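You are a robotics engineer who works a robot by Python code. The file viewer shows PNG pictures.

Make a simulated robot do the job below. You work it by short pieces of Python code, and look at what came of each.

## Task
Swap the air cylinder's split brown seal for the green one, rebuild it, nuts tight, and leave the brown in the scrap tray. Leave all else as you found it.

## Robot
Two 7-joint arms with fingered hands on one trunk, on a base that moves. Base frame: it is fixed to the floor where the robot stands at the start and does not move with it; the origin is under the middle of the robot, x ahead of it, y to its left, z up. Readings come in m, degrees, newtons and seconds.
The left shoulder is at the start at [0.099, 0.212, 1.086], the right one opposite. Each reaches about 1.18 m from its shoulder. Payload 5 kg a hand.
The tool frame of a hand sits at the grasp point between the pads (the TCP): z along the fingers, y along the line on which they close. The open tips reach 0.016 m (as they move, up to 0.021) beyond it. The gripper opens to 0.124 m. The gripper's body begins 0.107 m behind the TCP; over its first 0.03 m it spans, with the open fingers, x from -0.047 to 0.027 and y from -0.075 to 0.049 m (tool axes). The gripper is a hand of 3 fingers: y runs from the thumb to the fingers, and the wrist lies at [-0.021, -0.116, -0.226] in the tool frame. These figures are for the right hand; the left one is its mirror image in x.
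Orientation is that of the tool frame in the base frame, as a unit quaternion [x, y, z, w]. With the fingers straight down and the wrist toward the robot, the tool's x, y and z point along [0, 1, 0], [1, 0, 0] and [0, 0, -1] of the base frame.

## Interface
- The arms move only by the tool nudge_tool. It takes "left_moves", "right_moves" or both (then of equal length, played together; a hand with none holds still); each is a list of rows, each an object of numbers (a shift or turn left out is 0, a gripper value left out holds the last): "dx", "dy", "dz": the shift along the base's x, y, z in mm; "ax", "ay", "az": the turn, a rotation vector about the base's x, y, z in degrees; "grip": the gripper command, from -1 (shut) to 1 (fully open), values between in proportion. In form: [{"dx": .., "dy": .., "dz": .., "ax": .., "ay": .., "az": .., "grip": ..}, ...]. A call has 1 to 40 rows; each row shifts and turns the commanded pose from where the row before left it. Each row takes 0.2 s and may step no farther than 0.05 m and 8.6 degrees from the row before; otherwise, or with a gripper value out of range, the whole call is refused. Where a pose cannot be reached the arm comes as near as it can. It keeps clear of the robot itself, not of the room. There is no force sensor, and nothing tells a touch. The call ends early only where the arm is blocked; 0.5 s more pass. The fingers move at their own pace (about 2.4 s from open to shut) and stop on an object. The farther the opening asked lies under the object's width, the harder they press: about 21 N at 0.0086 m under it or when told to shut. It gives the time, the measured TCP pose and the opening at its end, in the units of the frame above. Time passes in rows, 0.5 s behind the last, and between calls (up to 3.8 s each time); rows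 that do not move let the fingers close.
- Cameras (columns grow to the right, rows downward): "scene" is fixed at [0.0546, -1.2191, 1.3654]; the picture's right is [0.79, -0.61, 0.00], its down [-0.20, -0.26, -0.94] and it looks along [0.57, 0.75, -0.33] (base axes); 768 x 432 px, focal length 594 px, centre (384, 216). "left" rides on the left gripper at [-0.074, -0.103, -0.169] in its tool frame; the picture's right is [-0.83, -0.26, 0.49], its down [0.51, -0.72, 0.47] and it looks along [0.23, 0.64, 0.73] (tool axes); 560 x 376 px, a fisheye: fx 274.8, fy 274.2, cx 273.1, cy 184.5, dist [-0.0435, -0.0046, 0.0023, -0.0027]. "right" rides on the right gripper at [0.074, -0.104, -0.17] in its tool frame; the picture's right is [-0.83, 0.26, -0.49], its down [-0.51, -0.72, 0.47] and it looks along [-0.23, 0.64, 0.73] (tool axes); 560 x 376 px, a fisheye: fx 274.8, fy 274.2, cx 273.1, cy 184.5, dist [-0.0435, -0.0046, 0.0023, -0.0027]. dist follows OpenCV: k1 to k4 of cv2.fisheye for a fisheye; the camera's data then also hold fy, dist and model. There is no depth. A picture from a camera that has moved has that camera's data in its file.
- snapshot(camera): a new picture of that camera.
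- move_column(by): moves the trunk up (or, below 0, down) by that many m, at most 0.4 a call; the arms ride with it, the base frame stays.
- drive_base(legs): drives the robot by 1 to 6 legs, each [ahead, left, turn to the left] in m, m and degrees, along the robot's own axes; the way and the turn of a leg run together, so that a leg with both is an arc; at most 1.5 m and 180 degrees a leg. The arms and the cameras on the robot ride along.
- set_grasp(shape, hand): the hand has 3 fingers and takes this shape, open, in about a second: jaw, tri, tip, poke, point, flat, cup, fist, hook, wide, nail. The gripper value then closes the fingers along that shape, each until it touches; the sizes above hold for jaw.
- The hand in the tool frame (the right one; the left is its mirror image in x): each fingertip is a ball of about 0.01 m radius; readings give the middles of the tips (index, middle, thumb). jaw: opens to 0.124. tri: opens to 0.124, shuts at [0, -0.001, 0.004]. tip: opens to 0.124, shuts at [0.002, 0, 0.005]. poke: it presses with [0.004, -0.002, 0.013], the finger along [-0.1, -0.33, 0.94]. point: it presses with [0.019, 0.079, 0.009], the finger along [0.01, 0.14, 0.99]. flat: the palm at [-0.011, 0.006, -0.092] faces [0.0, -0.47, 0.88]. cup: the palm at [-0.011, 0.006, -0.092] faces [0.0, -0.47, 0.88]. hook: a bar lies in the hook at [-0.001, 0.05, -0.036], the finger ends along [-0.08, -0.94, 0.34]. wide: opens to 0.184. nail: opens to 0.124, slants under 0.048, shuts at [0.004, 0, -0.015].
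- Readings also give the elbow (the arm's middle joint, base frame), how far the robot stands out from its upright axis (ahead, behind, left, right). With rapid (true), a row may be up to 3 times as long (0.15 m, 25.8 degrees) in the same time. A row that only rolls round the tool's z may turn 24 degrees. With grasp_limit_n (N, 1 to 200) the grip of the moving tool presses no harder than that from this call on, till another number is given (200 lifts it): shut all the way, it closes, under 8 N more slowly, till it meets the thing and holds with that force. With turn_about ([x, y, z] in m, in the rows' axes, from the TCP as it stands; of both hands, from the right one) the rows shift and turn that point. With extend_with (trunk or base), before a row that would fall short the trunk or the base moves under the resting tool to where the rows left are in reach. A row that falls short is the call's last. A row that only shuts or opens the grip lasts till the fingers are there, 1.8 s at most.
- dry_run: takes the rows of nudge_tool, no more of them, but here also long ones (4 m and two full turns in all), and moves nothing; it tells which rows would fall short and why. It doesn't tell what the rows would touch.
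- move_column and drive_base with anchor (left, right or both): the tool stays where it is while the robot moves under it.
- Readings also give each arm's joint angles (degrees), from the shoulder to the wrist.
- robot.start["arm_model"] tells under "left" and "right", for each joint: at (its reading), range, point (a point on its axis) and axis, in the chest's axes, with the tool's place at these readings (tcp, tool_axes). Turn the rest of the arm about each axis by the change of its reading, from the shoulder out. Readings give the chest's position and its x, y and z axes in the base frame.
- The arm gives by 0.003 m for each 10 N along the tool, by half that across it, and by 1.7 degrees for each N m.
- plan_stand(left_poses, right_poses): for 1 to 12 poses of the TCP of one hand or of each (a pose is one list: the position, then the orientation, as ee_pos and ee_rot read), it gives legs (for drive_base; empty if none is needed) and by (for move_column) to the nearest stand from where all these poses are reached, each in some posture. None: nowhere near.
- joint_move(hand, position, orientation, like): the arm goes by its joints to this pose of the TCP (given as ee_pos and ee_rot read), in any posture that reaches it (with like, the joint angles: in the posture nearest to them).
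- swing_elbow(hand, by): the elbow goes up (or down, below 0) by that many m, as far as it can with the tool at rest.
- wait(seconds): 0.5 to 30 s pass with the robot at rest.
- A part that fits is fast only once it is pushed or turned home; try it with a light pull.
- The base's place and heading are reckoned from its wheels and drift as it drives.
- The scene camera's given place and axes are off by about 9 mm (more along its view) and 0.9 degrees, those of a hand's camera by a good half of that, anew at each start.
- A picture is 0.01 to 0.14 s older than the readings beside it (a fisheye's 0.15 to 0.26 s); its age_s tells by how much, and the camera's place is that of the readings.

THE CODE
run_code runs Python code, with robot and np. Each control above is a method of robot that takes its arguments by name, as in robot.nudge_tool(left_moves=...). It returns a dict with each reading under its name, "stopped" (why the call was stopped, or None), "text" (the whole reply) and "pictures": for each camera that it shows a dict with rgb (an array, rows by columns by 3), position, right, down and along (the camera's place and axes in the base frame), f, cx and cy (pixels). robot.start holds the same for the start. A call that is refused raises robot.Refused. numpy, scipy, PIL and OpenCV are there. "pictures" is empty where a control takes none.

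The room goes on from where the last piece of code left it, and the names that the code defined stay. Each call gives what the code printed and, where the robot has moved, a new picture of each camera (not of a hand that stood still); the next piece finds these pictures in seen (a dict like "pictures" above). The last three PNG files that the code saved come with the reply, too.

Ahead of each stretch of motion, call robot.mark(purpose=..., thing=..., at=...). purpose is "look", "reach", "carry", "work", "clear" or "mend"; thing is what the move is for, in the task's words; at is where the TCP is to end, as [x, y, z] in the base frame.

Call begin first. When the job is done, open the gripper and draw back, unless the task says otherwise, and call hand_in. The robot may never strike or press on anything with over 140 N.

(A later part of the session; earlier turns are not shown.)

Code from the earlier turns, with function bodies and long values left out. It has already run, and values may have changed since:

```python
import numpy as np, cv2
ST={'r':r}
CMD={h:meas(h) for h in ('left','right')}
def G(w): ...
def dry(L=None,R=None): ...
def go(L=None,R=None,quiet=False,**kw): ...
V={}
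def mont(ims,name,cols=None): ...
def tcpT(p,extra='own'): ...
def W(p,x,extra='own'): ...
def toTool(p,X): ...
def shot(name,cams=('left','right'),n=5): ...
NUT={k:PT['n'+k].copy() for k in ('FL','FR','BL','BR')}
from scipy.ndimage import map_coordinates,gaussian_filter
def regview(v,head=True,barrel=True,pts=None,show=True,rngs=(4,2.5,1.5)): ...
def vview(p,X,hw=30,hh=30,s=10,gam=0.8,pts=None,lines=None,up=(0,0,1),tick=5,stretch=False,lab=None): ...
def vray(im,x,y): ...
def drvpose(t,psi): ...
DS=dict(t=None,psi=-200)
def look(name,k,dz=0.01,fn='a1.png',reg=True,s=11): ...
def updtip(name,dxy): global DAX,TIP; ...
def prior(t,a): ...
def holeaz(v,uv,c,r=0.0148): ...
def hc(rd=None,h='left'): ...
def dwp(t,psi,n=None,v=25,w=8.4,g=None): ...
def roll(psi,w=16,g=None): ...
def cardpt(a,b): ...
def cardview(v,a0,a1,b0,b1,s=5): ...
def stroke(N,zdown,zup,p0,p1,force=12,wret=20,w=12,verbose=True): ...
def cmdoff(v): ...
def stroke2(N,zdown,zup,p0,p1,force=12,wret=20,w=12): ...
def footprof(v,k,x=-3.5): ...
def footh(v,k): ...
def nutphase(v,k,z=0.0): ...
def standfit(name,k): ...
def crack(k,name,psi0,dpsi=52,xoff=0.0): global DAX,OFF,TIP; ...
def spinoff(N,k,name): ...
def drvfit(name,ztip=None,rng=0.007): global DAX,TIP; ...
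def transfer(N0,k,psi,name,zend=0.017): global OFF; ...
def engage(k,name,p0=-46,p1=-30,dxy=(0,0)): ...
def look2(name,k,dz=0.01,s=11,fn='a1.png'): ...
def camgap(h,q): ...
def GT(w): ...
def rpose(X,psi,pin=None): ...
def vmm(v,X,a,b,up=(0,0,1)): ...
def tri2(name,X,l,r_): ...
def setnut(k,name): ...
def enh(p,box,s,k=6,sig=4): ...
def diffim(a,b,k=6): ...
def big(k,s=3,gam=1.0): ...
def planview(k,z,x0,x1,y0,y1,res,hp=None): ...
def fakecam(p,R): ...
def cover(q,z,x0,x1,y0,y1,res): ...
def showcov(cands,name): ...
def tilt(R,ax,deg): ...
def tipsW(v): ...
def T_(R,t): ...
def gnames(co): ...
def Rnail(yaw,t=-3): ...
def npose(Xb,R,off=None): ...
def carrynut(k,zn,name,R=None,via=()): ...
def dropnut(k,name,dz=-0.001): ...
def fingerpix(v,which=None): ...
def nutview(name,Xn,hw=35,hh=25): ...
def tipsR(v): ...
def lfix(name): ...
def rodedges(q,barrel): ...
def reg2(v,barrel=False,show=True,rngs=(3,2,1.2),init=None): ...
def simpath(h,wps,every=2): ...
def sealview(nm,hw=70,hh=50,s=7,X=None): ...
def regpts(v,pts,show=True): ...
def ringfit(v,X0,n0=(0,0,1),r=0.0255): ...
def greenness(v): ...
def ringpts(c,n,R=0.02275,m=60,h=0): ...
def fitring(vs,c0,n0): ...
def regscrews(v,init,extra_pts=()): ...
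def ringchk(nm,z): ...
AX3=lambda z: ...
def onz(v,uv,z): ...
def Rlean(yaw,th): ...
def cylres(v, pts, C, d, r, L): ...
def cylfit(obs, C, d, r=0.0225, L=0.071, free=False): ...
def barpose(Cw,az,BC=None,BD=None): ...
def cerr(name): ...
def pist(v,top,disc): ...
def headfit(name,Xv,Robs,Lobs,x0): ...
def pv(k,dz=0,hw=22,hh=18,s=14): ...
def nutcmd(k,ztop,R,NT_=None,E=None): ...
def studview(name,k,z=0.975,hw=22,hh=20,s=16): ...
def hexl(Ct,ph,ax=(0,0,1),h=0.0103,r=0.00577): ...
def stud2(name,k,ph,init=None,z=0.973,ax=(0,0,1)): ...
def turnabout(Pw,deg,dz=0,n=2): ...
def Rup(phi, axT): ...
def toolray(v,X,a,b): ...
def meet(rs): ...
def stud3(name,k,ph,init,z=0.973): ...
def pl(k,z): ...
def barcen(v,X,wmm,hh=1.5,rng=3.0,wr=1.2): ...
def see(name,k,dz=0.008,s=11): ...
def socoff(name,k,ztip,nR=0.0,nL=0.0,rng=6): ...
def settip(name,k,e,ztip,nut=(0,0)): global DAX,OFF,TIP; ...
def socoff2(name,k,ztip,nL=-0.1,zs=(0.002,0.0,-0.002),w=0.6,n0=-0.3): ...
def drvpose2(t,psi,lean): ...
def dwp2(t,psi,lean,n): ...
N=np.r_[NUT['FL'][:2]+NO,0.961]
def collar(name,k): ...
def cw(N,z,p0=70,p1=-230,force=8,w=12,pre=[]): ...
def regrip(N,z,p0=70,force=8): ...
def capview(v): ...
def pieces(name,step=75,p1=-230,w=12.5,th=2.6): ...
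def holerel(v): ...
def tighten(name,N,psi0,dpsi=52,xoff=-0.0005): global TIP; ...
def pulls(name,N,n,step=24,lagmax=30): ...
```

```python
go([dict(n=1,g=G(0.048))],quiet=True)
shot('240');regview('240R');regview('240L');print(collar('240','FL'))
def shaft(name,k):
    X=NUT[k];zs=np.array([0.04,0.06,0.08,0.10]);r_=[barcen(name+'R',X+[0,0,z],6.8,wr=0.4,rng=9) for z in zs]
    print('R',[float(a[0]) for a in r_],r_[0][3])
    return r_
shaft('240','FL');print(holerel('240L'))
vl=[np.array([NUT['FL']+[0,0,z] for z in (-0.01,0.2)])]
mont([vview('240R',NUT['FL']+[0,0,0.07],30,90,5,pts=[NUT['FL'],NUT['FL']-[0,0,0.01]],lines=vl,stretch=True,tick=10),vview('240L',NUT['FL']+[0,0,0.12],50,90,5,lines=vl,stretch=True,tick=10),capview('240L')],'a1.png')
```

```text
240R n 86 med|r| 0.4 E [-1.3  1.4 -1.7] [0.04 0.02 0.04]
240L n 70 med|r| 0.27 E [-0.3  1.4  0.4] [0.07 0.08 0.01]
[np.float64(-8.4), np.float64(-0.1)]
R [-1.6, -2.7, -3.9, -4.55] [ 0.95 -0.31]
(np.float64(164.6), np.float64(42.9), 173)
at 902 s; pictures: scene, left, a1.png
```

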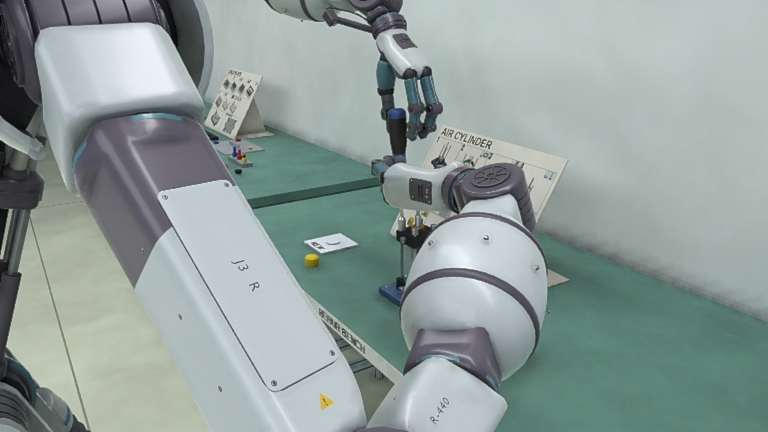

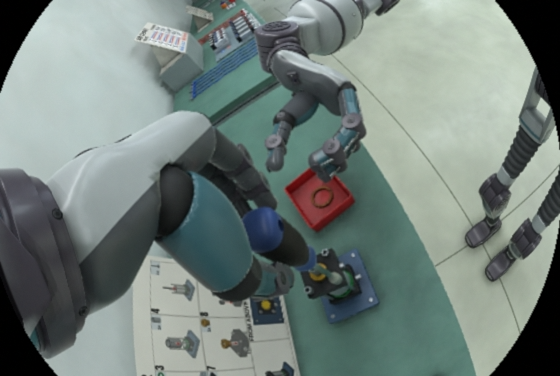

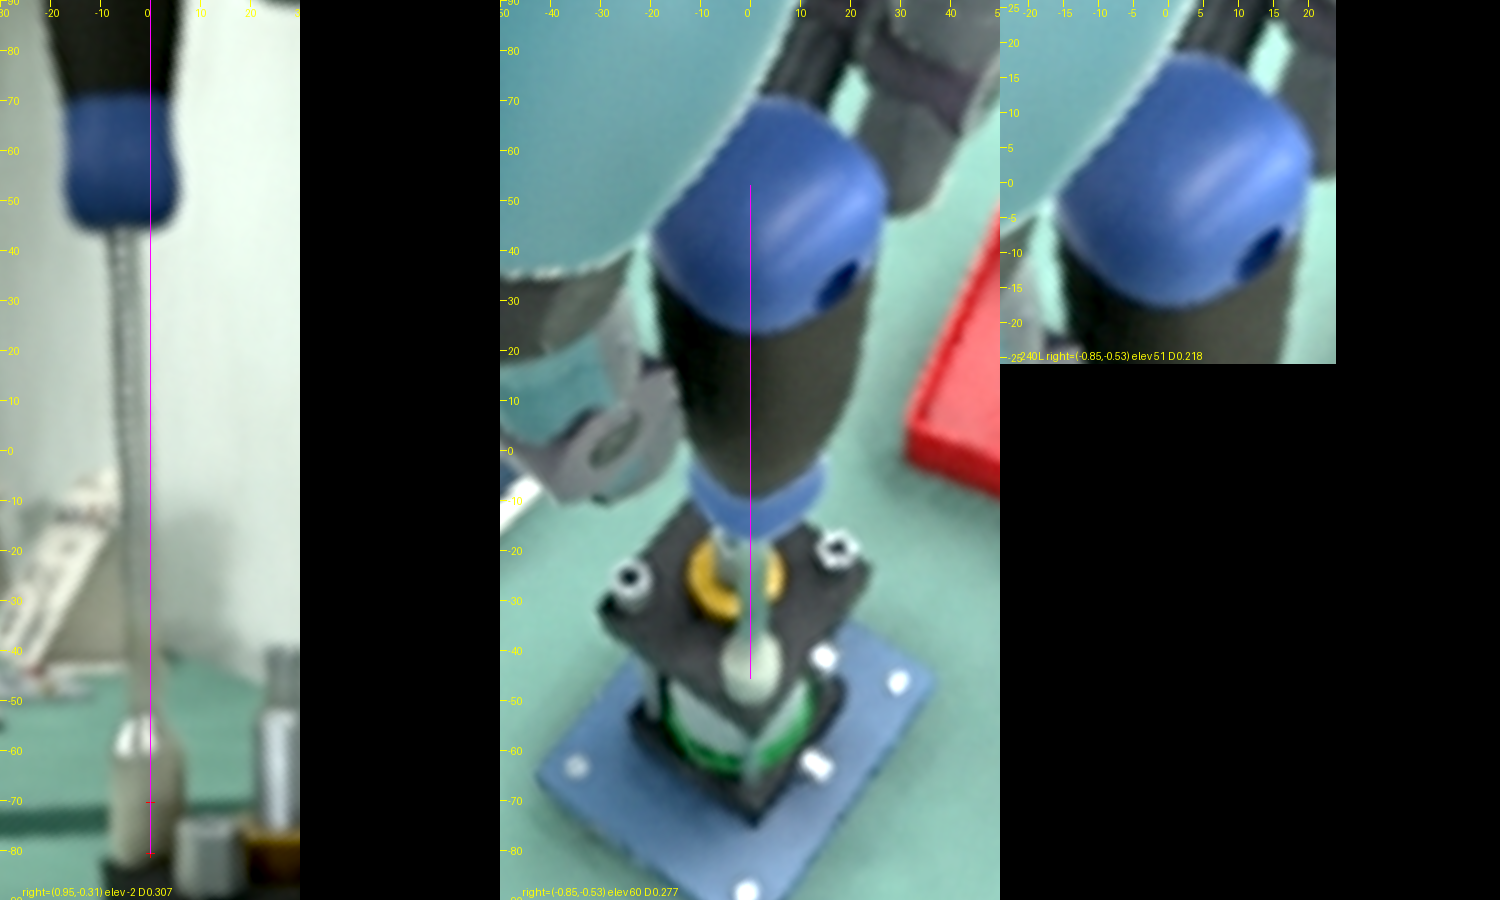

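```python
shot('241');regview('241R');regview('241L');shaft('241','FL')
for n_ in [n for n in V if n.endswith('L') and n[:2].isdigit() and 16<=int(n[:2])<=62 and not n[:3].isdigit()]:
    v=V[n_];rd=v['read'];T=tcpT(v)
    try: print(n_,'psi',round(np.degrees(np.arctan2(T[1,1],T[0,1]))),'z',round(T[2,3],4),'w',rd['left_grip_width'],'thumb',rd['left_fingertips'][2],hc(rd)[0],holerel(n_))
    except Exception as ex: print(n_,ex)
```

```text
241R n 86 med|r| 0.37 E [-1.3  1.4 -1.7] [0.04 0.01 0.04]
241L n 70 med|r| 0.27 E [-0.3  1.4  0.4] [0.07 0.09 0.01]
R [-2.0, -2.8, -4.0, -4.6] [ 0.95 -0.31]
16L psi 160 z 1.1711 w 0.0207 thumb [0.001, -0.023, 0.003] [ 6.4 -0.2] None
17L psi 160 z 1.1727 w 0.0206 thumb [-0.0014, -0.023, 0.0028] [ 6.4 -0.5] None
18L psi 160 z 1.175 w 0.0206 thumb [-0.0014, -0.023, 0.0028] [ 6.4 -0.5] None
19L psi -170 z 1.1694 w 0.0207 thumb [0.0031, -0.0231, 0.0024] [ 8.4 -0.2] None
20L psi -80 z 1.1671 w 0.0017 thumb [-0.0031, -0.007, 0.0012] [2.8 4.1] None
21L psi -80 z 1.1664 w 0.059 thumb [-0.0005, -0.0417, 0.0037] [ 3.9 -0.5] (np.float64(109.3), np.float64(-22.4), 948)
22L psi -80 z 1.154 w 0.0437 thumb [-0.0004, -0.0332, 0.0043] [3.8 0.2] (np.float64(98.7), np.float64(-35.3), 1602)
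23L psi -80 z 1.1537 w 0.0237 thumb [0.0001, -0.0237, 0.0028] [-1.  -0.1] (np.float64(96.5), np.float64(-37.5), 713)
24L psi -51 z 1.153 w 0.0207 thumb [0.0054, -0.0233, 0.0031] [ 2.1 -0.9] (np.float64(73.1), np.float64(-90.0), 194)
25L psi -30 z 1.153 w 0.019 thumb [-0.0079, -0.0208, 0.0023] [-4.3  1.2] None
26L psi -180 z 1.1543 w 0.0478 thumb [-0.0001, -0.0363, 0.0044] [2.3 0.2] None
27L psi -90 z 1.1607 w 0.0198 thumb [-0.0001, -0.0241, 0.004] [ 4.1 -1.7] (np.float64(79.2), np.float64(-44.6), 39)
28L psi 50 z 1.1608 w 0.021 thumb [0.001, -0.0249, 0.0029] [ 4.5 -1.9] None
29L psi 60 z 1.1623 w 0.0208 thumb [0.0007, -0.0258, 0.004] [ 2.  -1.9] (np.float64(115.4), np.float64(21.4), 907)
30L psi 60 z 1.165 w 0.0244 thumb [-0.0013, -0.0223, 0.0033] [2.8 0.9] None
31L psi 70 z 1.1672 w 0.0218 thumb [0.0008, -0.0273, 0.0049] [ 3.3 -2.6] (np.float64(163.6), np.float64(60.0), 83)
32L psi 70 z 1.169 w 0.0221 thumb [-0.001, -0.0227, 0.0027] [-0.8  0.2] (np.float64(84.7), np.float64(-19.5), 1987)
34L psi 70 z 1.1605 w 0.0208 thumb [-0.0016, -0.0226, 0.0037] [-1.1  0.4] (np.float64(85.6), np.float64(-18.6), 2075)
35L psi 70 z 1.1642 w 0.0243 thumb [-0.0001, -0.0271, 0.0031] [ 3.8 -3.1] None
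36L psi 70 z 1.1644 w 0.0204 thumb [-0.0005, -0.0287, 0.0037] [ 4.7 -4.4] (np.float64(166.8), np.float64(63.2), 93)
37L psi 70 z 1.1774 w 0.0204 thumb [-0.0005, -0.0287, 0.0037] [ 4.7 -4.4] (np.float64(79.9), np.float64(-23.7), 37)
38L psi -45 z 1.1775 w 0.021 thumb [-0.0007, -0.0281, 0.0031] [ 4.9 -4.1] (np.float64(42.3), np.float64(53.1), 29)
39L psi -45 z 1.1692 w 0.021 thumb [-0.0007, -0.0281, 0.0031] [ 4.9 -4.1] None
40L psi -25 z 1.1635 w 0.0207 thumb [0.0019, -0.028, 0.0023] [ 4.7 -3.9] None
41L psi -28 z 1.1614 w 0.0213 thumb [0.0005, -0.0285, 0.0037] [ 4.8 -4.2] None
42L psi -46 z 1.1596 w 0.0212 thumb [-0.0022, -0.0283, 0.0039] [ 2.8 -4.8] None
43L psi -43 z 1.1562 w 0.0455 thumb [-0.0015, -0.0334, 0.0042] [2.6 0.1] None
44L psi 9 z 1.1545 w 0.021 thumb [-0.0063, -0.0228, 0.0038] [-6.6  0.7] None
45L psi 70 z 1.1627 w 0.0251 thumb [0.0007, -0.0228, 0.004] [2.6 1. ] (np.float64(171.0), np.float64(67.4), 107)
46L psi -46 z 1.1732 w 0.0255 thumb [-0.0004, -0.0233, 0.0029] [2.6 0.6] None
47L psi -30 z 1.1639 w 0.026 thumb [-0.0011, -0.0223, 0.003] [2.6 1.1] None
48L psi -46 z 1.1654 w 0.0251 thumb [-0.0007, -0.0232, 0.0049] [2.2 0.8] None
49L psi -40 z 1.1694 w 0.0245 thumb [-0.0007, -0.0232, 0.0049] [2.2 0.8] None
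50L psi -40 z 1.1666 w 0.0245 thumb [-0.0007, -0.0232, 0.0049] [2.2 0.8] None
51L psi -36 z 1.1649 w 0.0245 thumb [-0.0002, -0.0222, 0.0044] [2.2 1.4] None
52L psi -60 z 1.1639 w 0.0242 thumb [-0.0027, -0.023, 0.0044] [ 3.2 -0. ] None
53L psi -50 z 1.157 w 0.0232 thumb [0.0011, -0.0217, 0.0026] [6.5 1.1] (np.float64(38.8), np.float64(54.0), 74)
54L psi -50 z 1.1566 w 0.044 thumb [0.0005, -0.0341, 0.0045] [3.7 0. ] None
55L psi 2 z 1.1547 w 0.0238 thumb [-0.0051, -0.0224, 0.0043] [-1.2  0.5] None
56L psi 70 z 1.1638 w 0.0235 thumb [-0.0001, -0.0251, 0.0039] [ 4.1 -1.5] None
57L psi -42 z 1.172 w 0.0235 thumb [-0.0001, -0.0251, 0.0039] [ 4.1 -1.5] None
58L psi -39 z 1.1645 w 0.0235 thumb [-0.0001, -0.0251, 0.0039] [ 4.1 -1.5] None
59L psi -39 z 1.1663 w 0.0235 thumb [-0.0001, -0.0251, 0.0039] [ 4.1 -1.5] None
60L psi -38 z 1.1616 w 0.0239 thumb [0.0003, -0.0244, 0.0027] [ 3.2 -0.8] None
61L psi -38 z 1.1548 w 0.0467 thumb [0.0004, -0.0334, 0.0029] [2.6 0.6] None
62L psi 14 z 1.1556 w 0.0201 thumb [-0.0048, -0.0228, 0.0025] [-3.8  0.1] None
at 902 s; pictures: none, as the robot has not moved
```

```python
from scipy import ndimage as ni
def capinfo(v,R0=17.0):
    X=W(V[v],[0,0,0.004])+[0,0,0.012];im=vview(v,X,30,30,7,gam=1,tick=100);a=np.array(im).astype(float)[:-20]
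    q,_,rt,upv,hw,hh,s=im.geo;bl=(a[...,2]-a[...,0])/(a.sum(2)+15)>0.17
    bl[:,:14]=False;bl&=(a[...,2]>a[...,1]*1.25);lab,n=ni.label(ni.binary_opening(bl,iterations=2))
    m=lab==np.argmax(np.bincount(lab.ravel())[1:])+1;ys,xs=np.nonzero(m);edge=np.percentile(xs,99.8)/s-hw;y1=ys.max();bot=hh-np.percentile(ys,99.8)/s
    o=dict(edge=edge,bot=bot,rt=rt[:2],X=X,az=None)
    b=gaussian_filter(a[...,2],1.5);hull=np.zeros(m.shape,np.uint8);cv2.fillConvexPoly(hull,cv2.convexHull(np.c_[xs,ys].astype(np.int32)),1)
    cl=ni.grey_closing(np.where(hull>0,b,0),size=(1,75));dk=(hull>0)&(b<0.72*cl)&m;dk[:y1-14*s]=False
    lab,n=ni.label(ni.binary_opening(dk,iterations=2))
    if n:
        d=lab==np.argmax(np.bincount(lab.ravel())[1:])+1;yy,xx=np.nonzero(d);hx=(xx.min()+xx.max())/2/s-hw
        rel=np.degrees(np.arcsin(np.clip((hx-(edge-R0))/(R0-0.7),-1,1)));o.update(az=round(float((np.degrees(np.arctan2(rt[1],rt[0]))-90+rel+90)%180-90),1),rel=round(float(rel),1),n=int(d.sum()))
    return o
def holerel(v):
    o=capinfo(v);return (o['az'],o.get('rel'),o.get('n'))
for v in ['234_%dL'%i for i in range(5)]+['235_%dL'%i for i in range(5)]+['236aL','237aL','237bL','237cL','239_0L','240L']:
    o=capinfo(v);h=W(V[v],np.r_[hc(V[v]['read'])[0]/1000,0.004]);d=(h-o['X'])[:2]*1000;fw=np.array([-o['rt'][1],o['rt'][0]])
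    print(v,'R0',round(o['edge']-d@o['rt'],1),'bot',round(o['bot'],1),'fw',round(d@fw,1),'hole',o['az'],o.get('rel'))
```

```text
234_0L R0 17.7 bot -5.0 fw 3.0 hole None None
234_1L R0 17.8 bot -3.7 fw 2.5 hole None None
234_2L R0 19.5 bot -3.7 fw 2.3 hole -74.9 -29.4
234_3L R0 18.8 bot -4.1 fw 2.3 hole None None
234_4L R0 17.9 bot -4.3 fw 2.2 hole None None
235_0L R0 12.8 bot -6.3 fw -2.4 hole -80.6 -4.5
235_1L R0 13.0 bot -7.3 fw -2.4 hole 25.2 -3.8
235_2L R0 14.7 bot -7.6 fw -2.4 hole -55.5 -9.3
235_3L R0 15.3 bot -7.1 fw -2.4 hole 58.9 0.0
235_4L R0 14.3 bot -8.6 fw -4.0 hole 8.0 23.5
236aL R0 14.7 bot -2.9 fw 3.6 hole 21.7 7.3
237aL R0 15.5 bot -5.0 fw 0.8 hole 19.8 5.3
237bL R0 15.8 bot -4.9 fw 1.1 hole 3.7 18.9
237cL R0 15.1 bot -4.4 fw 2.1 hole -16.0 17.3
239_0L R0 13.2 bot 0.0 fw 4.9 hole -16.0 41.8
240L R0 22.3 bot -16.9 fw 1.9 hole -12.0 46.3
at 902 s; pictures: none, as the robot has not moved
```

```python
TIP=np.array([0.002,0,0.194]);d=np.array([-0.007,0.0075,0])
go(dwp(N+d,DS['psi'],n=1)+roll(-35,20)+dwp(N+d,-35,n=1)+[dict(n=1)],quiet=True)
shot('242');regview('242R',show=False);regview('242L',show=False);shaft('242','FL');o=capinfo('242L');print(o)
mont([capview('242L')],'a1.png')
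```

```text
R [-1.9, -2.7, -3.6, -4.75] [ 0.95 -0.31]
{'edge': np.float64(12.0), 'bot': np.float64(-6.285714285714285), 'rt': array([-0.0162, -0.9999]), 'X': array([ 0.7222, -0.3841,  1.1617]), 'az': -16.2, 'rel': -15.2, 'n': 742}
at 904 s; pictures: scene, left, a1.png
```

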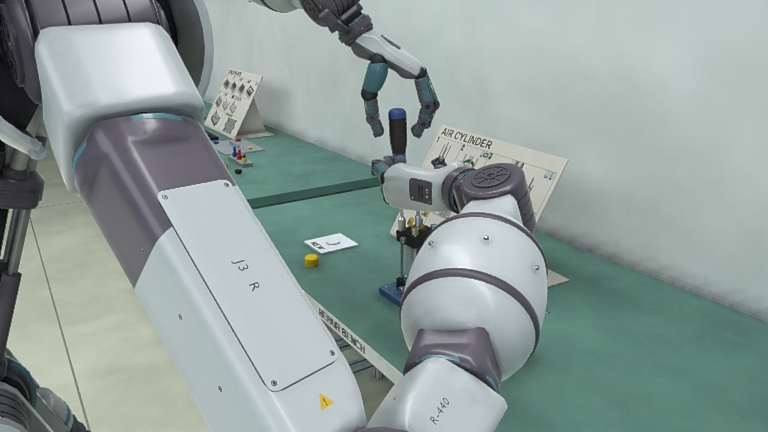

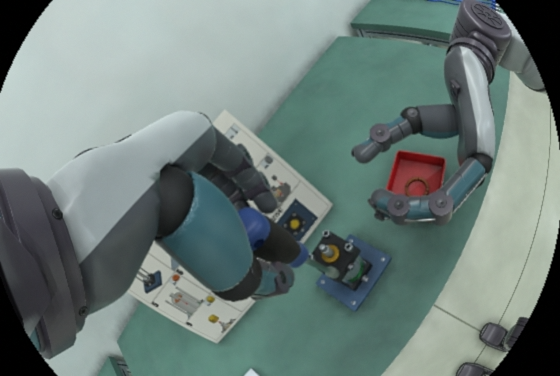

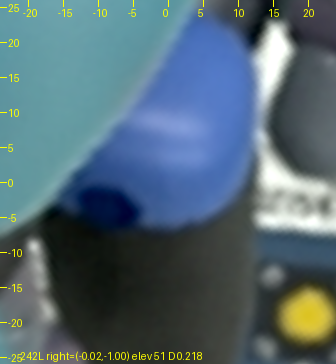

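```python
go(dwp(N+d+[0,0.0015,0],-35,n=1)+[dict(n=1,g=-1)],grasp_limit_n=10,quiet=True);print(ST['r']['left_fingertips'],hc())
h=hc()[0]/1000;TIP=np.array([np.clip(h[0],-0.001,0.004),np.clip(h[1],-0.003,0.003),0.194])
go(dwp(N,-35,n=2)+[dict(n=1,g=-1)],grasp_limit_n=200,quiet=True);print(ST['r']['left_fingertips'],hc())
shot('243');regview('243R',show=False);regview('243L',show=False);shaft('243','FL');o=capinfo('243L');print(o)
mont([capview('243L')],'a1.png')
```

```text
[[-0.0076, 0.0248, 0.0051], [0.0158, 0.0186, 0.0054], [0.0002, -0.0241, 0.0038]] (array([-1.5,  0.7]), np.float64(24.9))
[[-0.0096, 0.0243, 0.005], [0.0155, 0.0193, 0.0044], [-0.0001, -0.021, 0.0027]] (array([-0.9,  2.5]), np.float64(23.5))
R [0.15, -0.0, 0.05, -0.3] [ 0.95 -0.31]
{'edge': np.float64(16.285714285714285), 'bot': np.float64(-4.285714285714285), 'rt': array([-0.0122, -0.9999]), 'X': array([ 0.7293, -0.3876,  1.1617]), 'az': -18.6, 'rel': -17.9, 'n': 771}
at 907 s; pictures: scene, left, a1.png
```

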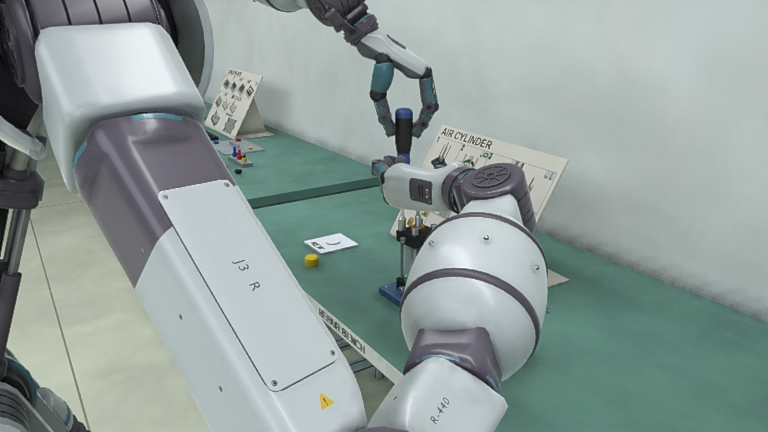

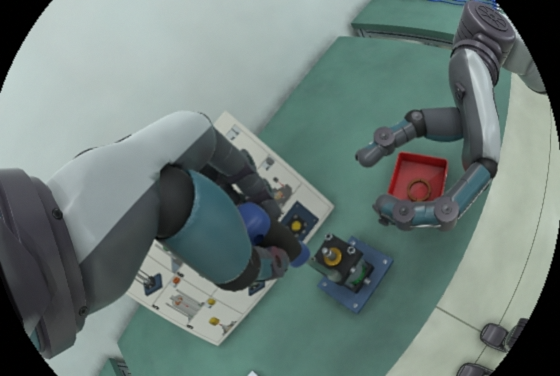

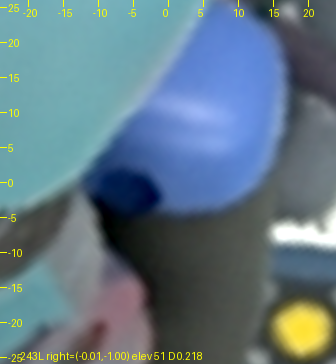

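```python
def pulls(name,N,steps):
    ims=[]
    for i,step in enumerate(steps):
        go(dwp(N,DS['psi']-step,w=6),quiet=True);f=ST['r']['left_fingertips']
        v=name+'_%d'%i;shot(v,cams=('left',),n=2);h=holerel(v+'L');ims.append(capview(v+'L'))
        print('psi',DS['psi'],'tips',np.round(np.array(f)[:,:2]*1000,1).tolist(),'hc',hc()[0],'w',ST['r']['left_grip_width'],'hole',h)
        if f[2][0]<-0.0085 or not -4<hc()[0][0]<8 or ST['r']['left_grip_width']<0.0185 or ST['r']['stopped']: break
    mont(ims,'a1.png')
pulls('244',N,[24,15])
```

```text
psi -59 tips [[-8.5, 25.0], [16.8, 16.1], [-6.1, -19.9]] hc [-2.1  2.8] w 0.0226 hole (-23.8, 0.3, 1221)
psi -74 tips [[-7.8, 22.2], [15.9, 14.7], [-4.6, -18.0]] hc [-1.   2.5] w 0.0212 hole (-33.2, 5.5, 1482)
at 909 s; pictures: scene, left, a1.png
```

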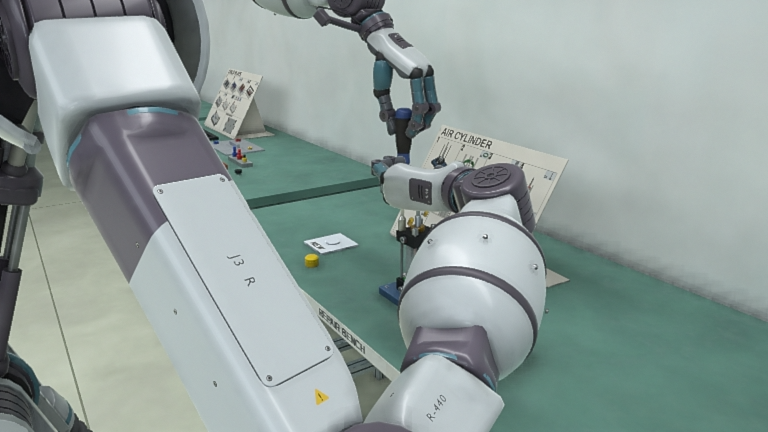

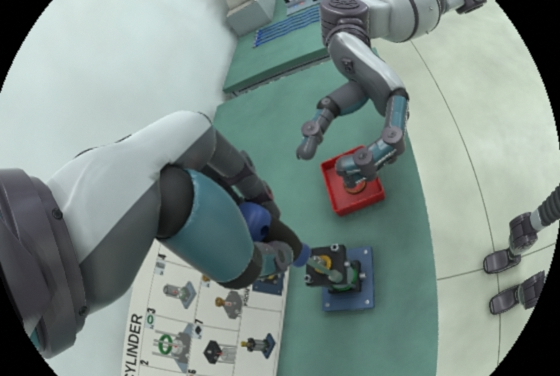

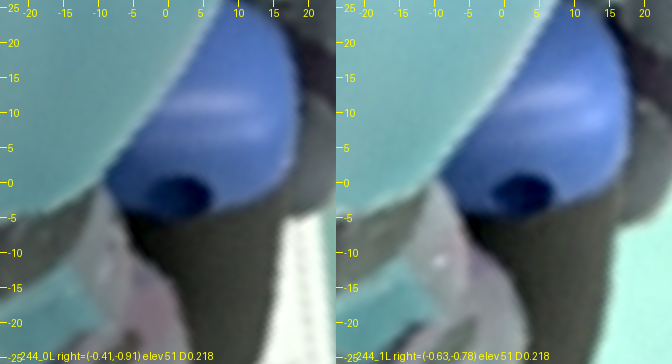

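```python
pulls('245',N,[18,18])
```

```text
psi -92 tips [[-8.5, 22.9], [15.6, 13.4], [-11.5, -17.3]] hc [-2.7  2.3] w 0.0204 hole (-34.4, 22.1, 972)
at 910 s; pictures: scene, left, a1.png
```

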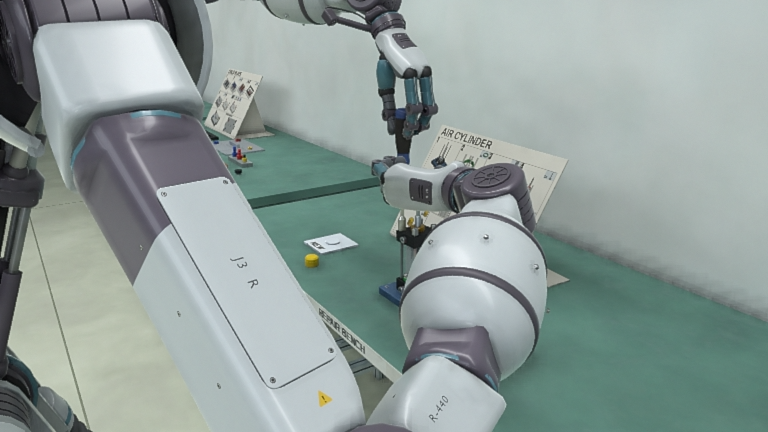

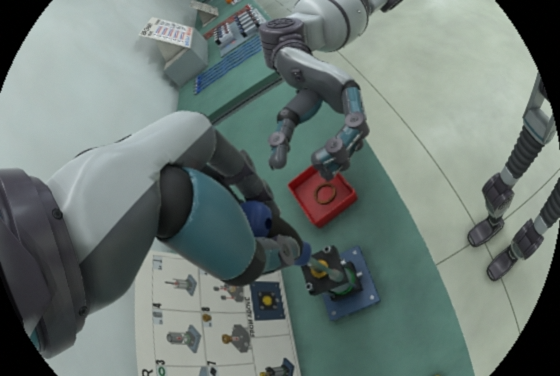

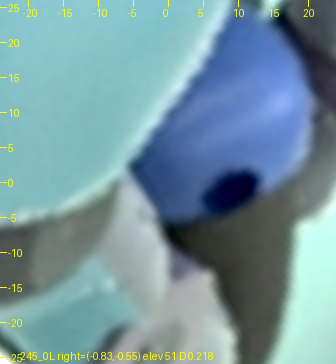

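```python
pulls('246',N,[12])
```

```text
psi -104 tips [[-8.5, 22.9], [16.2, 10.9], [-14.1, -14.9]] hc [-3.   2.8] w 0.0203 hole (-31.6, 36.6, 459)
at 911 s; pictures: scene, left, a1.png
```

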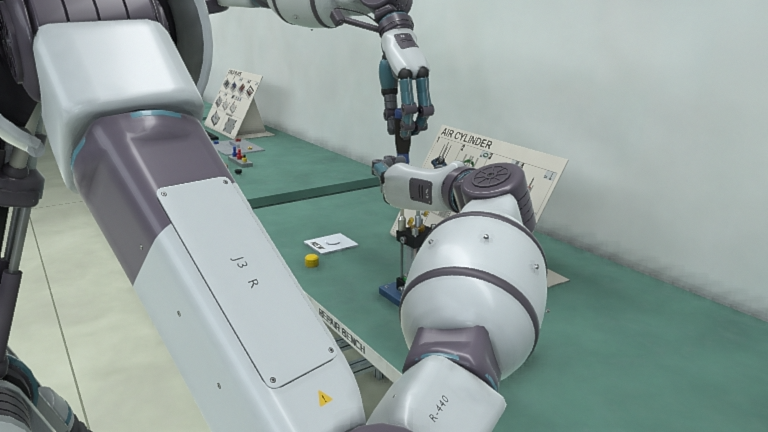

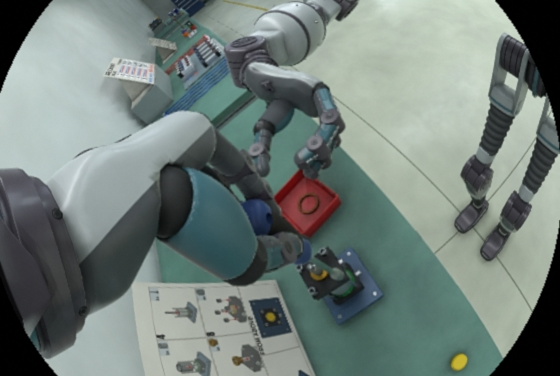

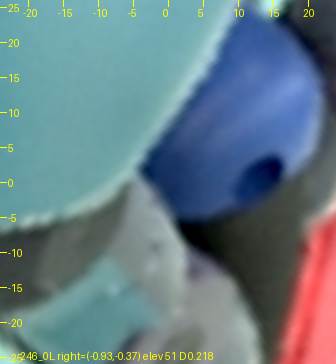

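```python
robot.mark(purpose="clear",thing="nut",at=list(drvpose(N+[0,0,0.055],-70)[0]))
go(dwp(N,-66,w=8)+[dict(n=1,g=-1)],grasp_limit_n=14,quiet=True);print(ST['r']['left_fingertips'],hc(),ST['r']['left_grip_width'])
shot('247');regview('247R',show=False);regview('247L',show=False);shaft('247','FL');print(holerel('247L'))
print({k_:v for k_,v in ST['r'].items() if 'allow' in k_})
for k in ('BR','FR','BL'):
    print(k,[nutphase(v,k,0.004) for v in ('211L','212L','238L','243L','247L','229L')])
mont([vview(v,NUT[k]+[0,0,0.003],9,10,20,stretch=True,lab=k,tick=2,pts=[NUT[k]+[0,0,0.005]]) for v in ('247R','247L') for k in ('BR','FR','BL')],'a1.png',cols=3)
```

```text
[[-0.0103, 0.0204, 0.0056], [0.0154, 0.0189, 0.0052], [0.0016, -0.0176, 0.0027]] (array([1.6, 3.3]), np.float64(20.9)) 0.0196
R [1.5, 1.95, 2.4, 2.9] [ 0.95 -0.31]
(-29.6, 2.5, 1077)
{"left joints allow a turn about the tool's z of": [190.0, -190.0]}
BR [(np.float64(0.8), np.float64(1.8)), (np.float64(12.7), np.float64(1.8)), (np.float64(-6.4), np.float64(0.9)), (np.float64(16.3), np.float64(0.4)), (np.float64(10.5), np.float64(0.4)), (np.float64(15.4), np.float64(3.4))]
FR [(np.float64(-12.7), np.float64(1.7)), (np.float64(-12.1), np.float64(2.1)), (np.float64(-7.5), np.float64(1.0)), (np.float64(-22.1), np.float64(2.1)), (np.float64(-22.5), np.float64(1.5)), (np.float64(-14.7), np.float64(1.9))]
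BL [(np.float64(1.7), np.float64(1.7)), (np.float64(-4.5), np.float64(0.8)), (np.float64(0.3), np.float64(1.3)), (np.float64(-23.8), np.float64(0.2)), (np.float64(1.4), np.float64(1.4)), (np.float64(9.9), np.float64(3.7))]
at 913 s; pictures: scene, left, a1.png
```

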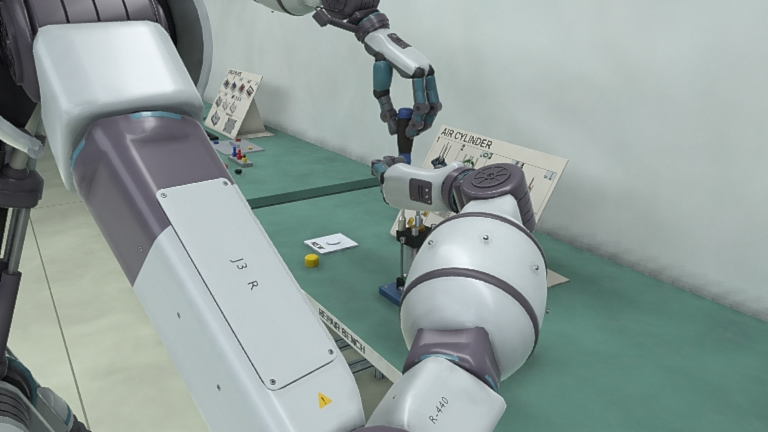

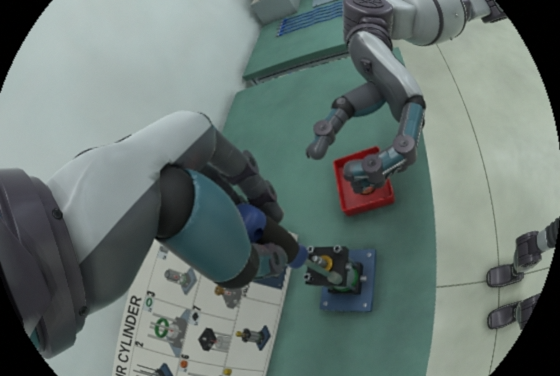

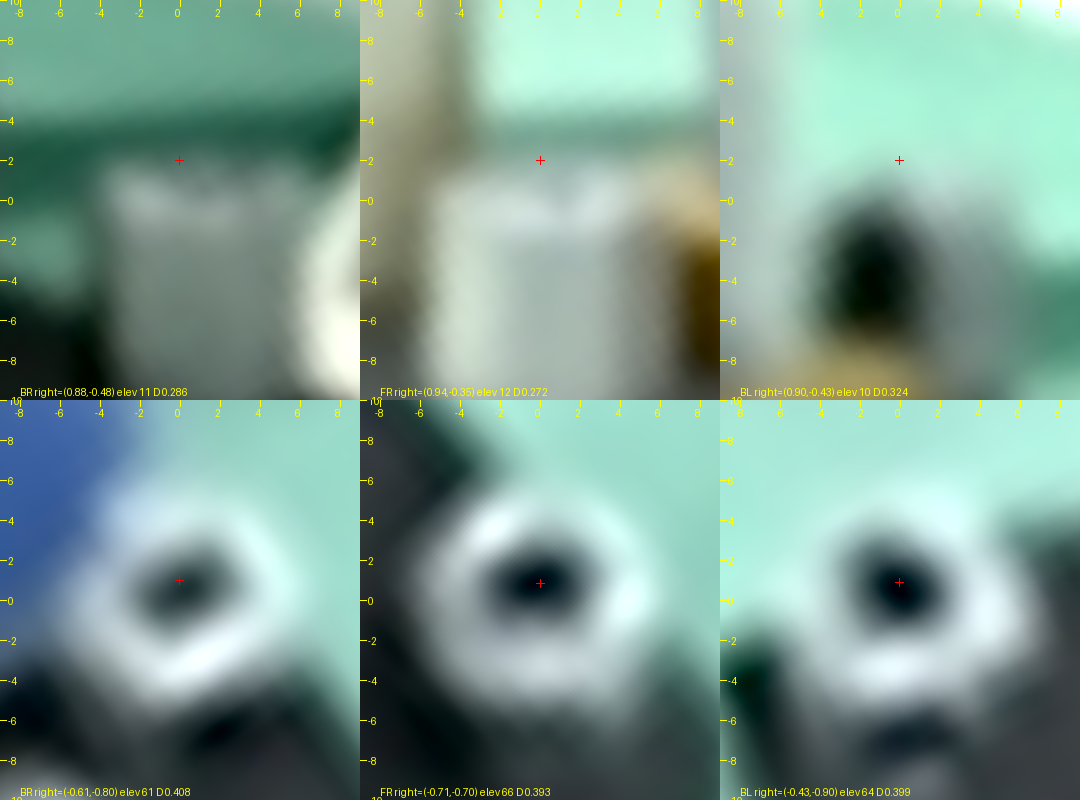

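```python
v=V['247L'];tip=np.r_[N[:2],0.9612];g_=W(v,np.r_[hc()[0]/1000,0.004]);TIP=toTool(v,tip);DAX=toTool(v,g_)-TIP;DAX/=np.linalg.norm(DAX);OFF=cmdoff('247L');print(TIP,DAX,OFF)
DS['lean']=np.degrees((g_-tip)[:2]/0.19);DS['t']=tip.copy();print(DS, drvpose2(DS['t'],DS['psi'],DS['lean'])[0],CMD['left'][0])
def hop(k,psi,u,zh=0.984,over=1.017,th=7,d=0.0015):
    t0=DS['t'].copy();p0=DS['psi'];u=np.array(u,float);u/=np.linalg.norm(u);t1=np.r_[NUT[k][:2]+u*d,zh];nn=max(3,int(abs(psi-p0)*0.6/8)+1)
    return dwp2(t0+[0,0,0.006],p0,DS['lean']*0.5,1)+dwp2(t0+[0,0,0.016],p0,[0,0],1)+dwp2(np.r_[t0[:2],over],p0+(psi-p0)*0.2,[0,0],2)+dwp2(np.r_[t1[:2],over],p0+(psi-p0)*0.8,u*th*0.4,nn)+dwp2(t1,psi,u*th,3)+[dict(n=1)]
U=np.array([0.975,0.22]);wL=hop('BR',-23,U)
t_=dry(L=wL)
if 'every row' in t_:
    robot.mark(purpose="reach",thing="nut",at=list(wL[-2]['p']))
    go(L=wL);see('248','BR',dz=0.014)
```

```text
[-0.0002 -0.0012  0.1942] [ 0.0094  0.0235 -0.9997] [-0.0009 -0.0006  0.0012]
{'t': array([ 0.7296, -0.3883,  0.9612]), 'psi': -66, 'lean': array([ 0.8281, -0.6637])} [ 0.7305 -0.3875  1.1542] [ 0.7305 -0.3875  1.1542]
12 rows: every row is in reach
left fingertips at the last pose, as now bent (base frame): [[0.804, -0.445, 1.171], [0.814, -0.421, 1.169], [0.774, -0.42, 1.175]]
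t 915.7 stopped: None chest [0.1716, -0.3722, 1.3379]
left [ 0.7897 -0.4281  1.1771] err mm [-0.8 -0.7  1.1] deg [ 0.26 -0.06  0.09] w 0.021 q [138.4, 28.8, -117.0, 114.2, 81.2, -51.0, 68.8]
right [ 0.6844 -0.4871  1.1011] err mm [ 2.4 -2.1  1.1] deg [0.13 0.32 0.18] w 0.0447 q [19.0, 50.3, -11.0, 125.4, 128.4, -49.8, -158.4]
tip by left pose [ 2.5  0.7 12.2] z err 1.1 (array([2. , 1.8]), np.float64(21.7)) [0.0007, -0.0198, 0.0032]
at 916 s; pictures: scene, left, a1.png
```

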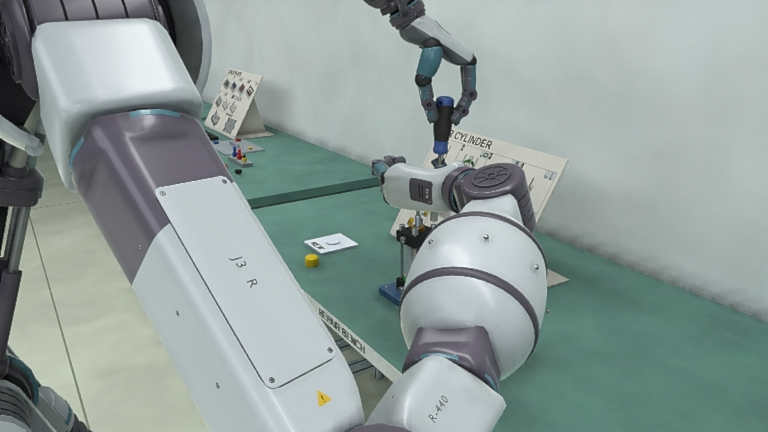

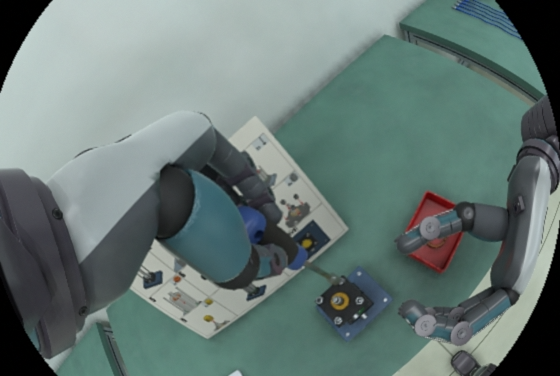

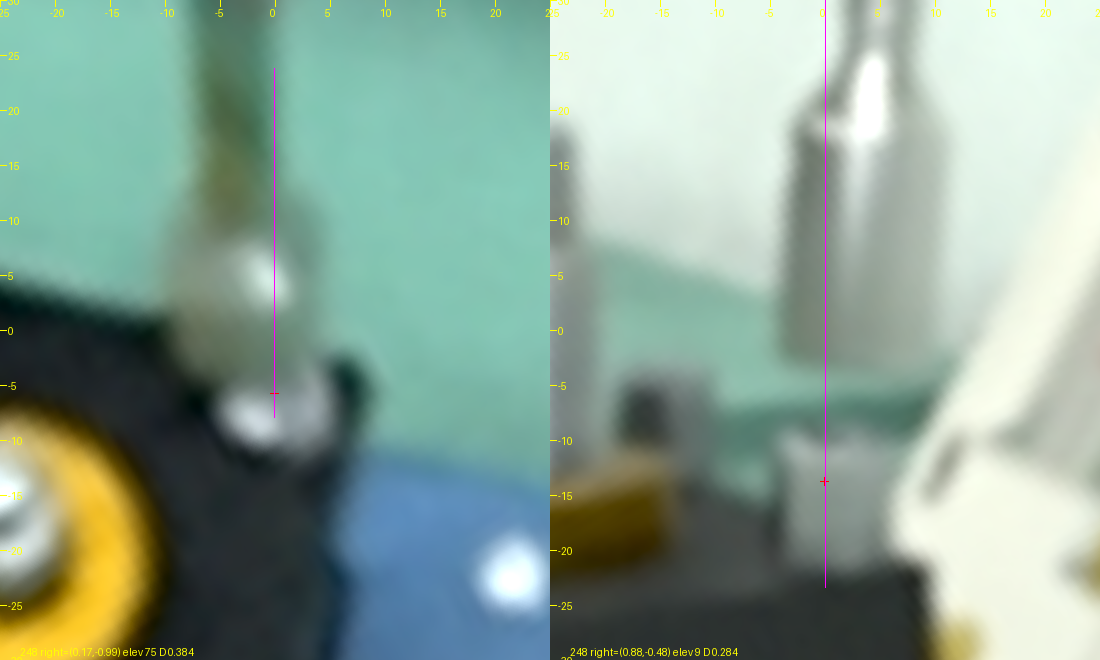

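```python
def socoff3(name,k,nR=None,nL=0.0,rng=6):
    v=V[name+'L'];tip=W(v,TIP);ax=W(v,TIP+DAX)-tip
    if nR is None:
        nn=[barcen(name+'R',NUT[k]+[0,0,z],10.8,wr=0.8,hh=1.0) for z in (0.001,-0.001,-0.003)];nR=np.median([a[0] for a in nn]);print('nut in R',[(float(a[0]),float(a[1])) for a in nn])
    r_=[barcen(name+'R',tip+ax*s,15,wr=0.6,rng=rng) for s in (0.004,0.007,0.010,0.013)]
    l_=[barcen(name+'L',tip+ax*s,15.2,wr=0.6,rng=rng) for s in (0.004,0.010,0.016)]
    print('R',[float(a[0]) for a in r_],'L',[float(a[0]) for a in l_])
    A=np.array([r_[0][3],l_[0][3]]);b=np.array([np.median([a[0] for a in r_])-nR,np.median([a[0] for a in l_])-nL])
    e=np.linalg.solve(A,b)+(tip-NUT[k])[:2]*1000;z=tip[2]
    print('socket - nut (mm)',np.round(e,2),'along u',round(e@U,2),'across',round(e@[-U[1],U[0]],2),'z over nut top',round((z-0.976)*1000,1));return e/1000,z
e,z=socoff3('248','BR')
mont([vview(v,NUT['BR']+[0,0,0.000],10,10,20,stretch=True,tick=2,pts=[NUT['BR']+[0,0,0.005]],lab=v) for v in ('248R','247R','229R','211R')],'a1.png')
```

```text
nut in R [(2.15, 10.7), (1.7, 10.0), (1.4, 10.0)]
R [0.7, 0.75, 0.75, 0.65] L [-1.8, -2.8, -2.6]
socket - nut (mm) [2.86 3.41] along u 3.54 across 2.7 z over nut top 7.2
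at 916 s; pictures: a1.png
```

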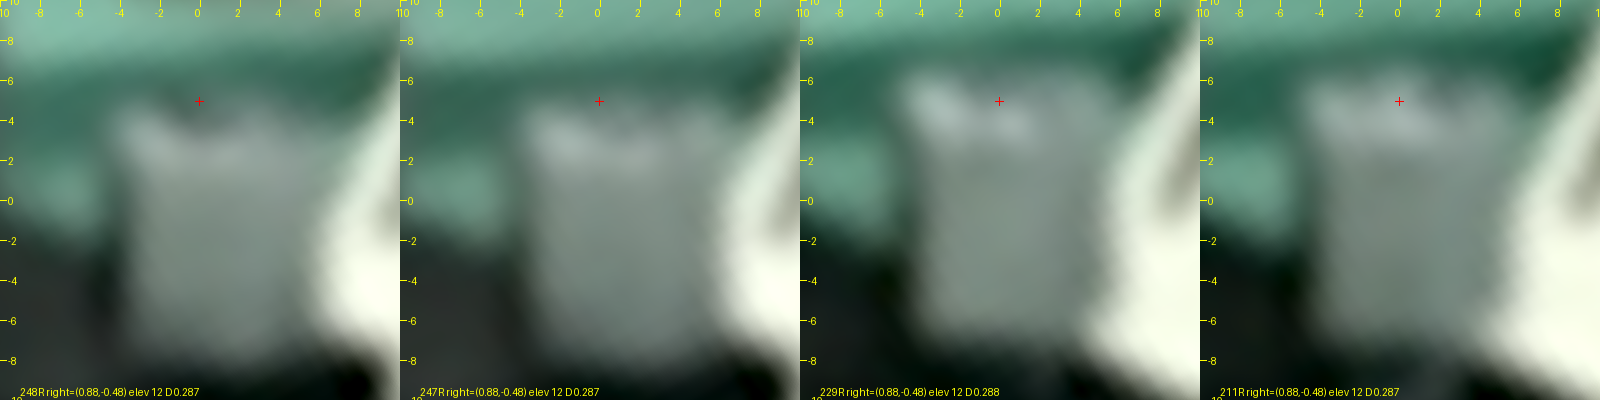

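```python
def rodx(v): return float(np.median([barcen(v,AX3(z),10,wr=0.8,hh=1.5)[0] for z in (0.977,0.981,0.985)]))
print([(v,rodx(v)) for v in ('211R','229R','222R','247R','248R')])
def settip3(name,k,e,z):
    global TIP,DAX,OFF
    v=V[name+'L'];tip=np.r_[NUT[k][:2]+e,z];g_=W(v,np.r_[hc(v['read'])[0]/1000,0.004])
    TIP=toTool(v,tip);DAX=toTool(v,g_)-TIP;DAX/=np.linalg.norm(DAX);OFF=cmdoff(name+'L');DS['t']=tip.copy();DS['lean']=np.degrees(np.arctan((g_-tip)[:2]/(g_-tip)[2]))
    print('TIP',TIP,'DAX',DAX,'OFF',OFF,'lean',DS['lean'])
e,z=socoff3('248','BR',nR=0.7);settip3('248','BR',e,z)
k='BR';c=NUT[k][:2]
go(dwp2(np.r_[c+U*0.002,0.979],-23,U*7,2)+dwp2(np.r_[c+U*0.002,0.9765],-23,U*7,1)+[dict(n=1)],quiet=True)
see('249',k);print(rodx('249R'))
```

```text
[('211R', 1.3), ('229R', 1.1), ('222R', 1.5), ('247R', 1.85), ('248R', 1.5)]
R [0.7, 0.75, 0.75, 0.65] L [-1.8, -2.8, -2.6]
socket - nut (mm) [4.11 3.63] along u 4.81 across 2.63 z over nut top 7.2
TIP [ 0.0031 -0.0008  0.1939] DAX [-0.0061  0.0137 -0.9999] OFF [-0.0002 -0.0009  0.0004] lean [5.8733 0.7432]
tip by left pose [2.7 0.7 6.1] z err 0.6 (array([2. , 2.2]), np.float64(21.4)) [-0.0006, -0.019, 0.0034]
1.8
at 917 s; pictures: scene, left, a1.png
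```

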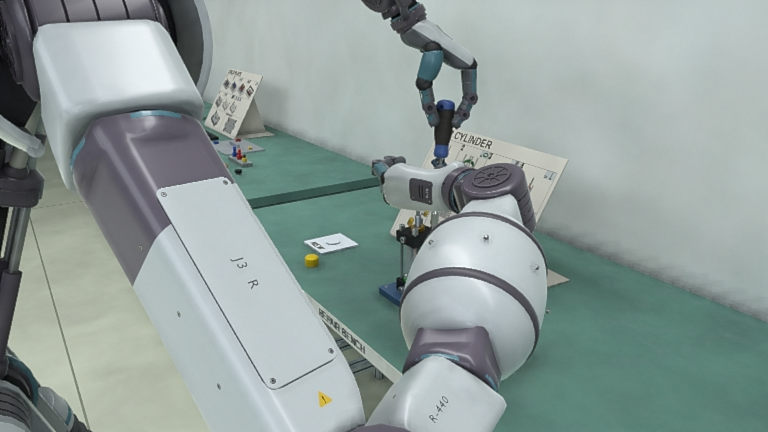

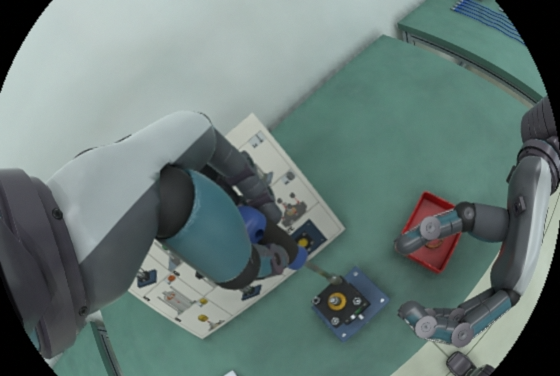

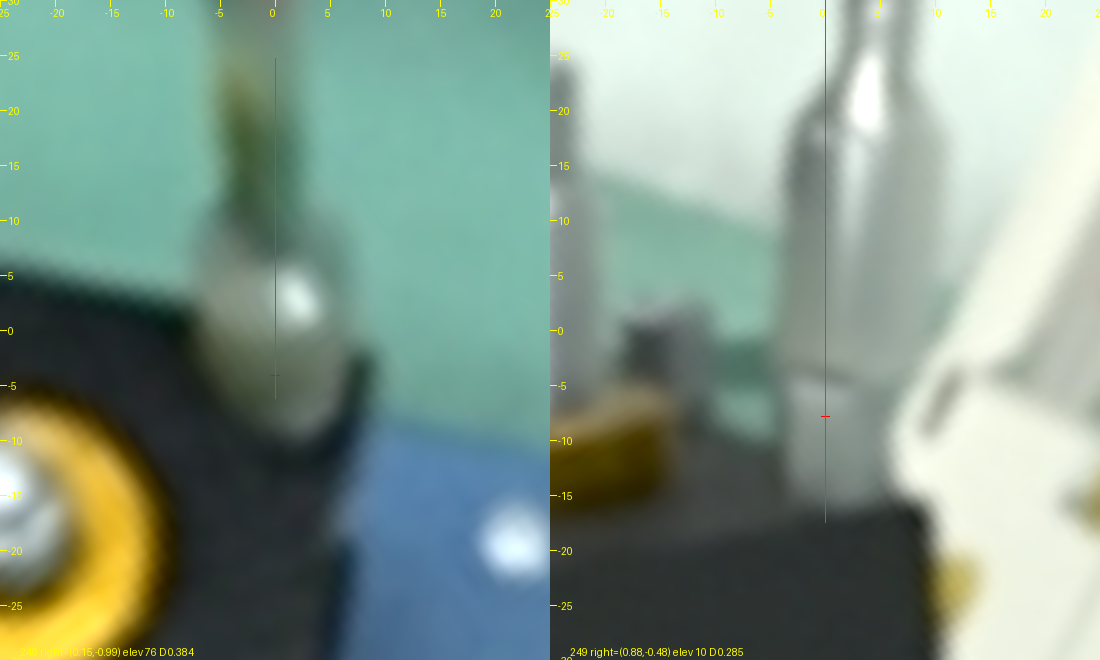

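```python
robot.mark(purpose="work",thing="nut",at=list(drvpose2(np.r_[c,0.966],-23,[0,0])[0]))
def slipon(c,psi,dz=0.0,th=7):
    return dwp2(np.r_[c+U*0.0015,0.9752+dz],psi,U*th,1)+dwp2(np.r_[c-U*0.0015,0.9748+dz],psi-7,U*th,2)+dwp2(np.r_[c-U*0.0035,0.974+dz],psi+6,U*th,3)+dwp2(np.r_[c-U*0.0035,0.9738+dz],psi-2,U*th,2)+[dict(n=1)]
go(slipon(c,-23),quiet=True)
see('250',k);e,z=socoff3('250',k,nR=0.7)
```

```text
tip by left pose [-2.6 -1.4  4.4] z err 1.6 (array([1.9, 2.2]), np.float64(21.3)) [-0.0008, -0.019, 0.0037]
R [3.9, 2.3, 2.4, 2.45] L [-0.3, -0.55, -1.2]
socket - nut (mm) [-0.17 -0.63] along u -0.31 across -0.57 z over nut top -0.6
at 919 s; pictures: scene, left, a1.png
```

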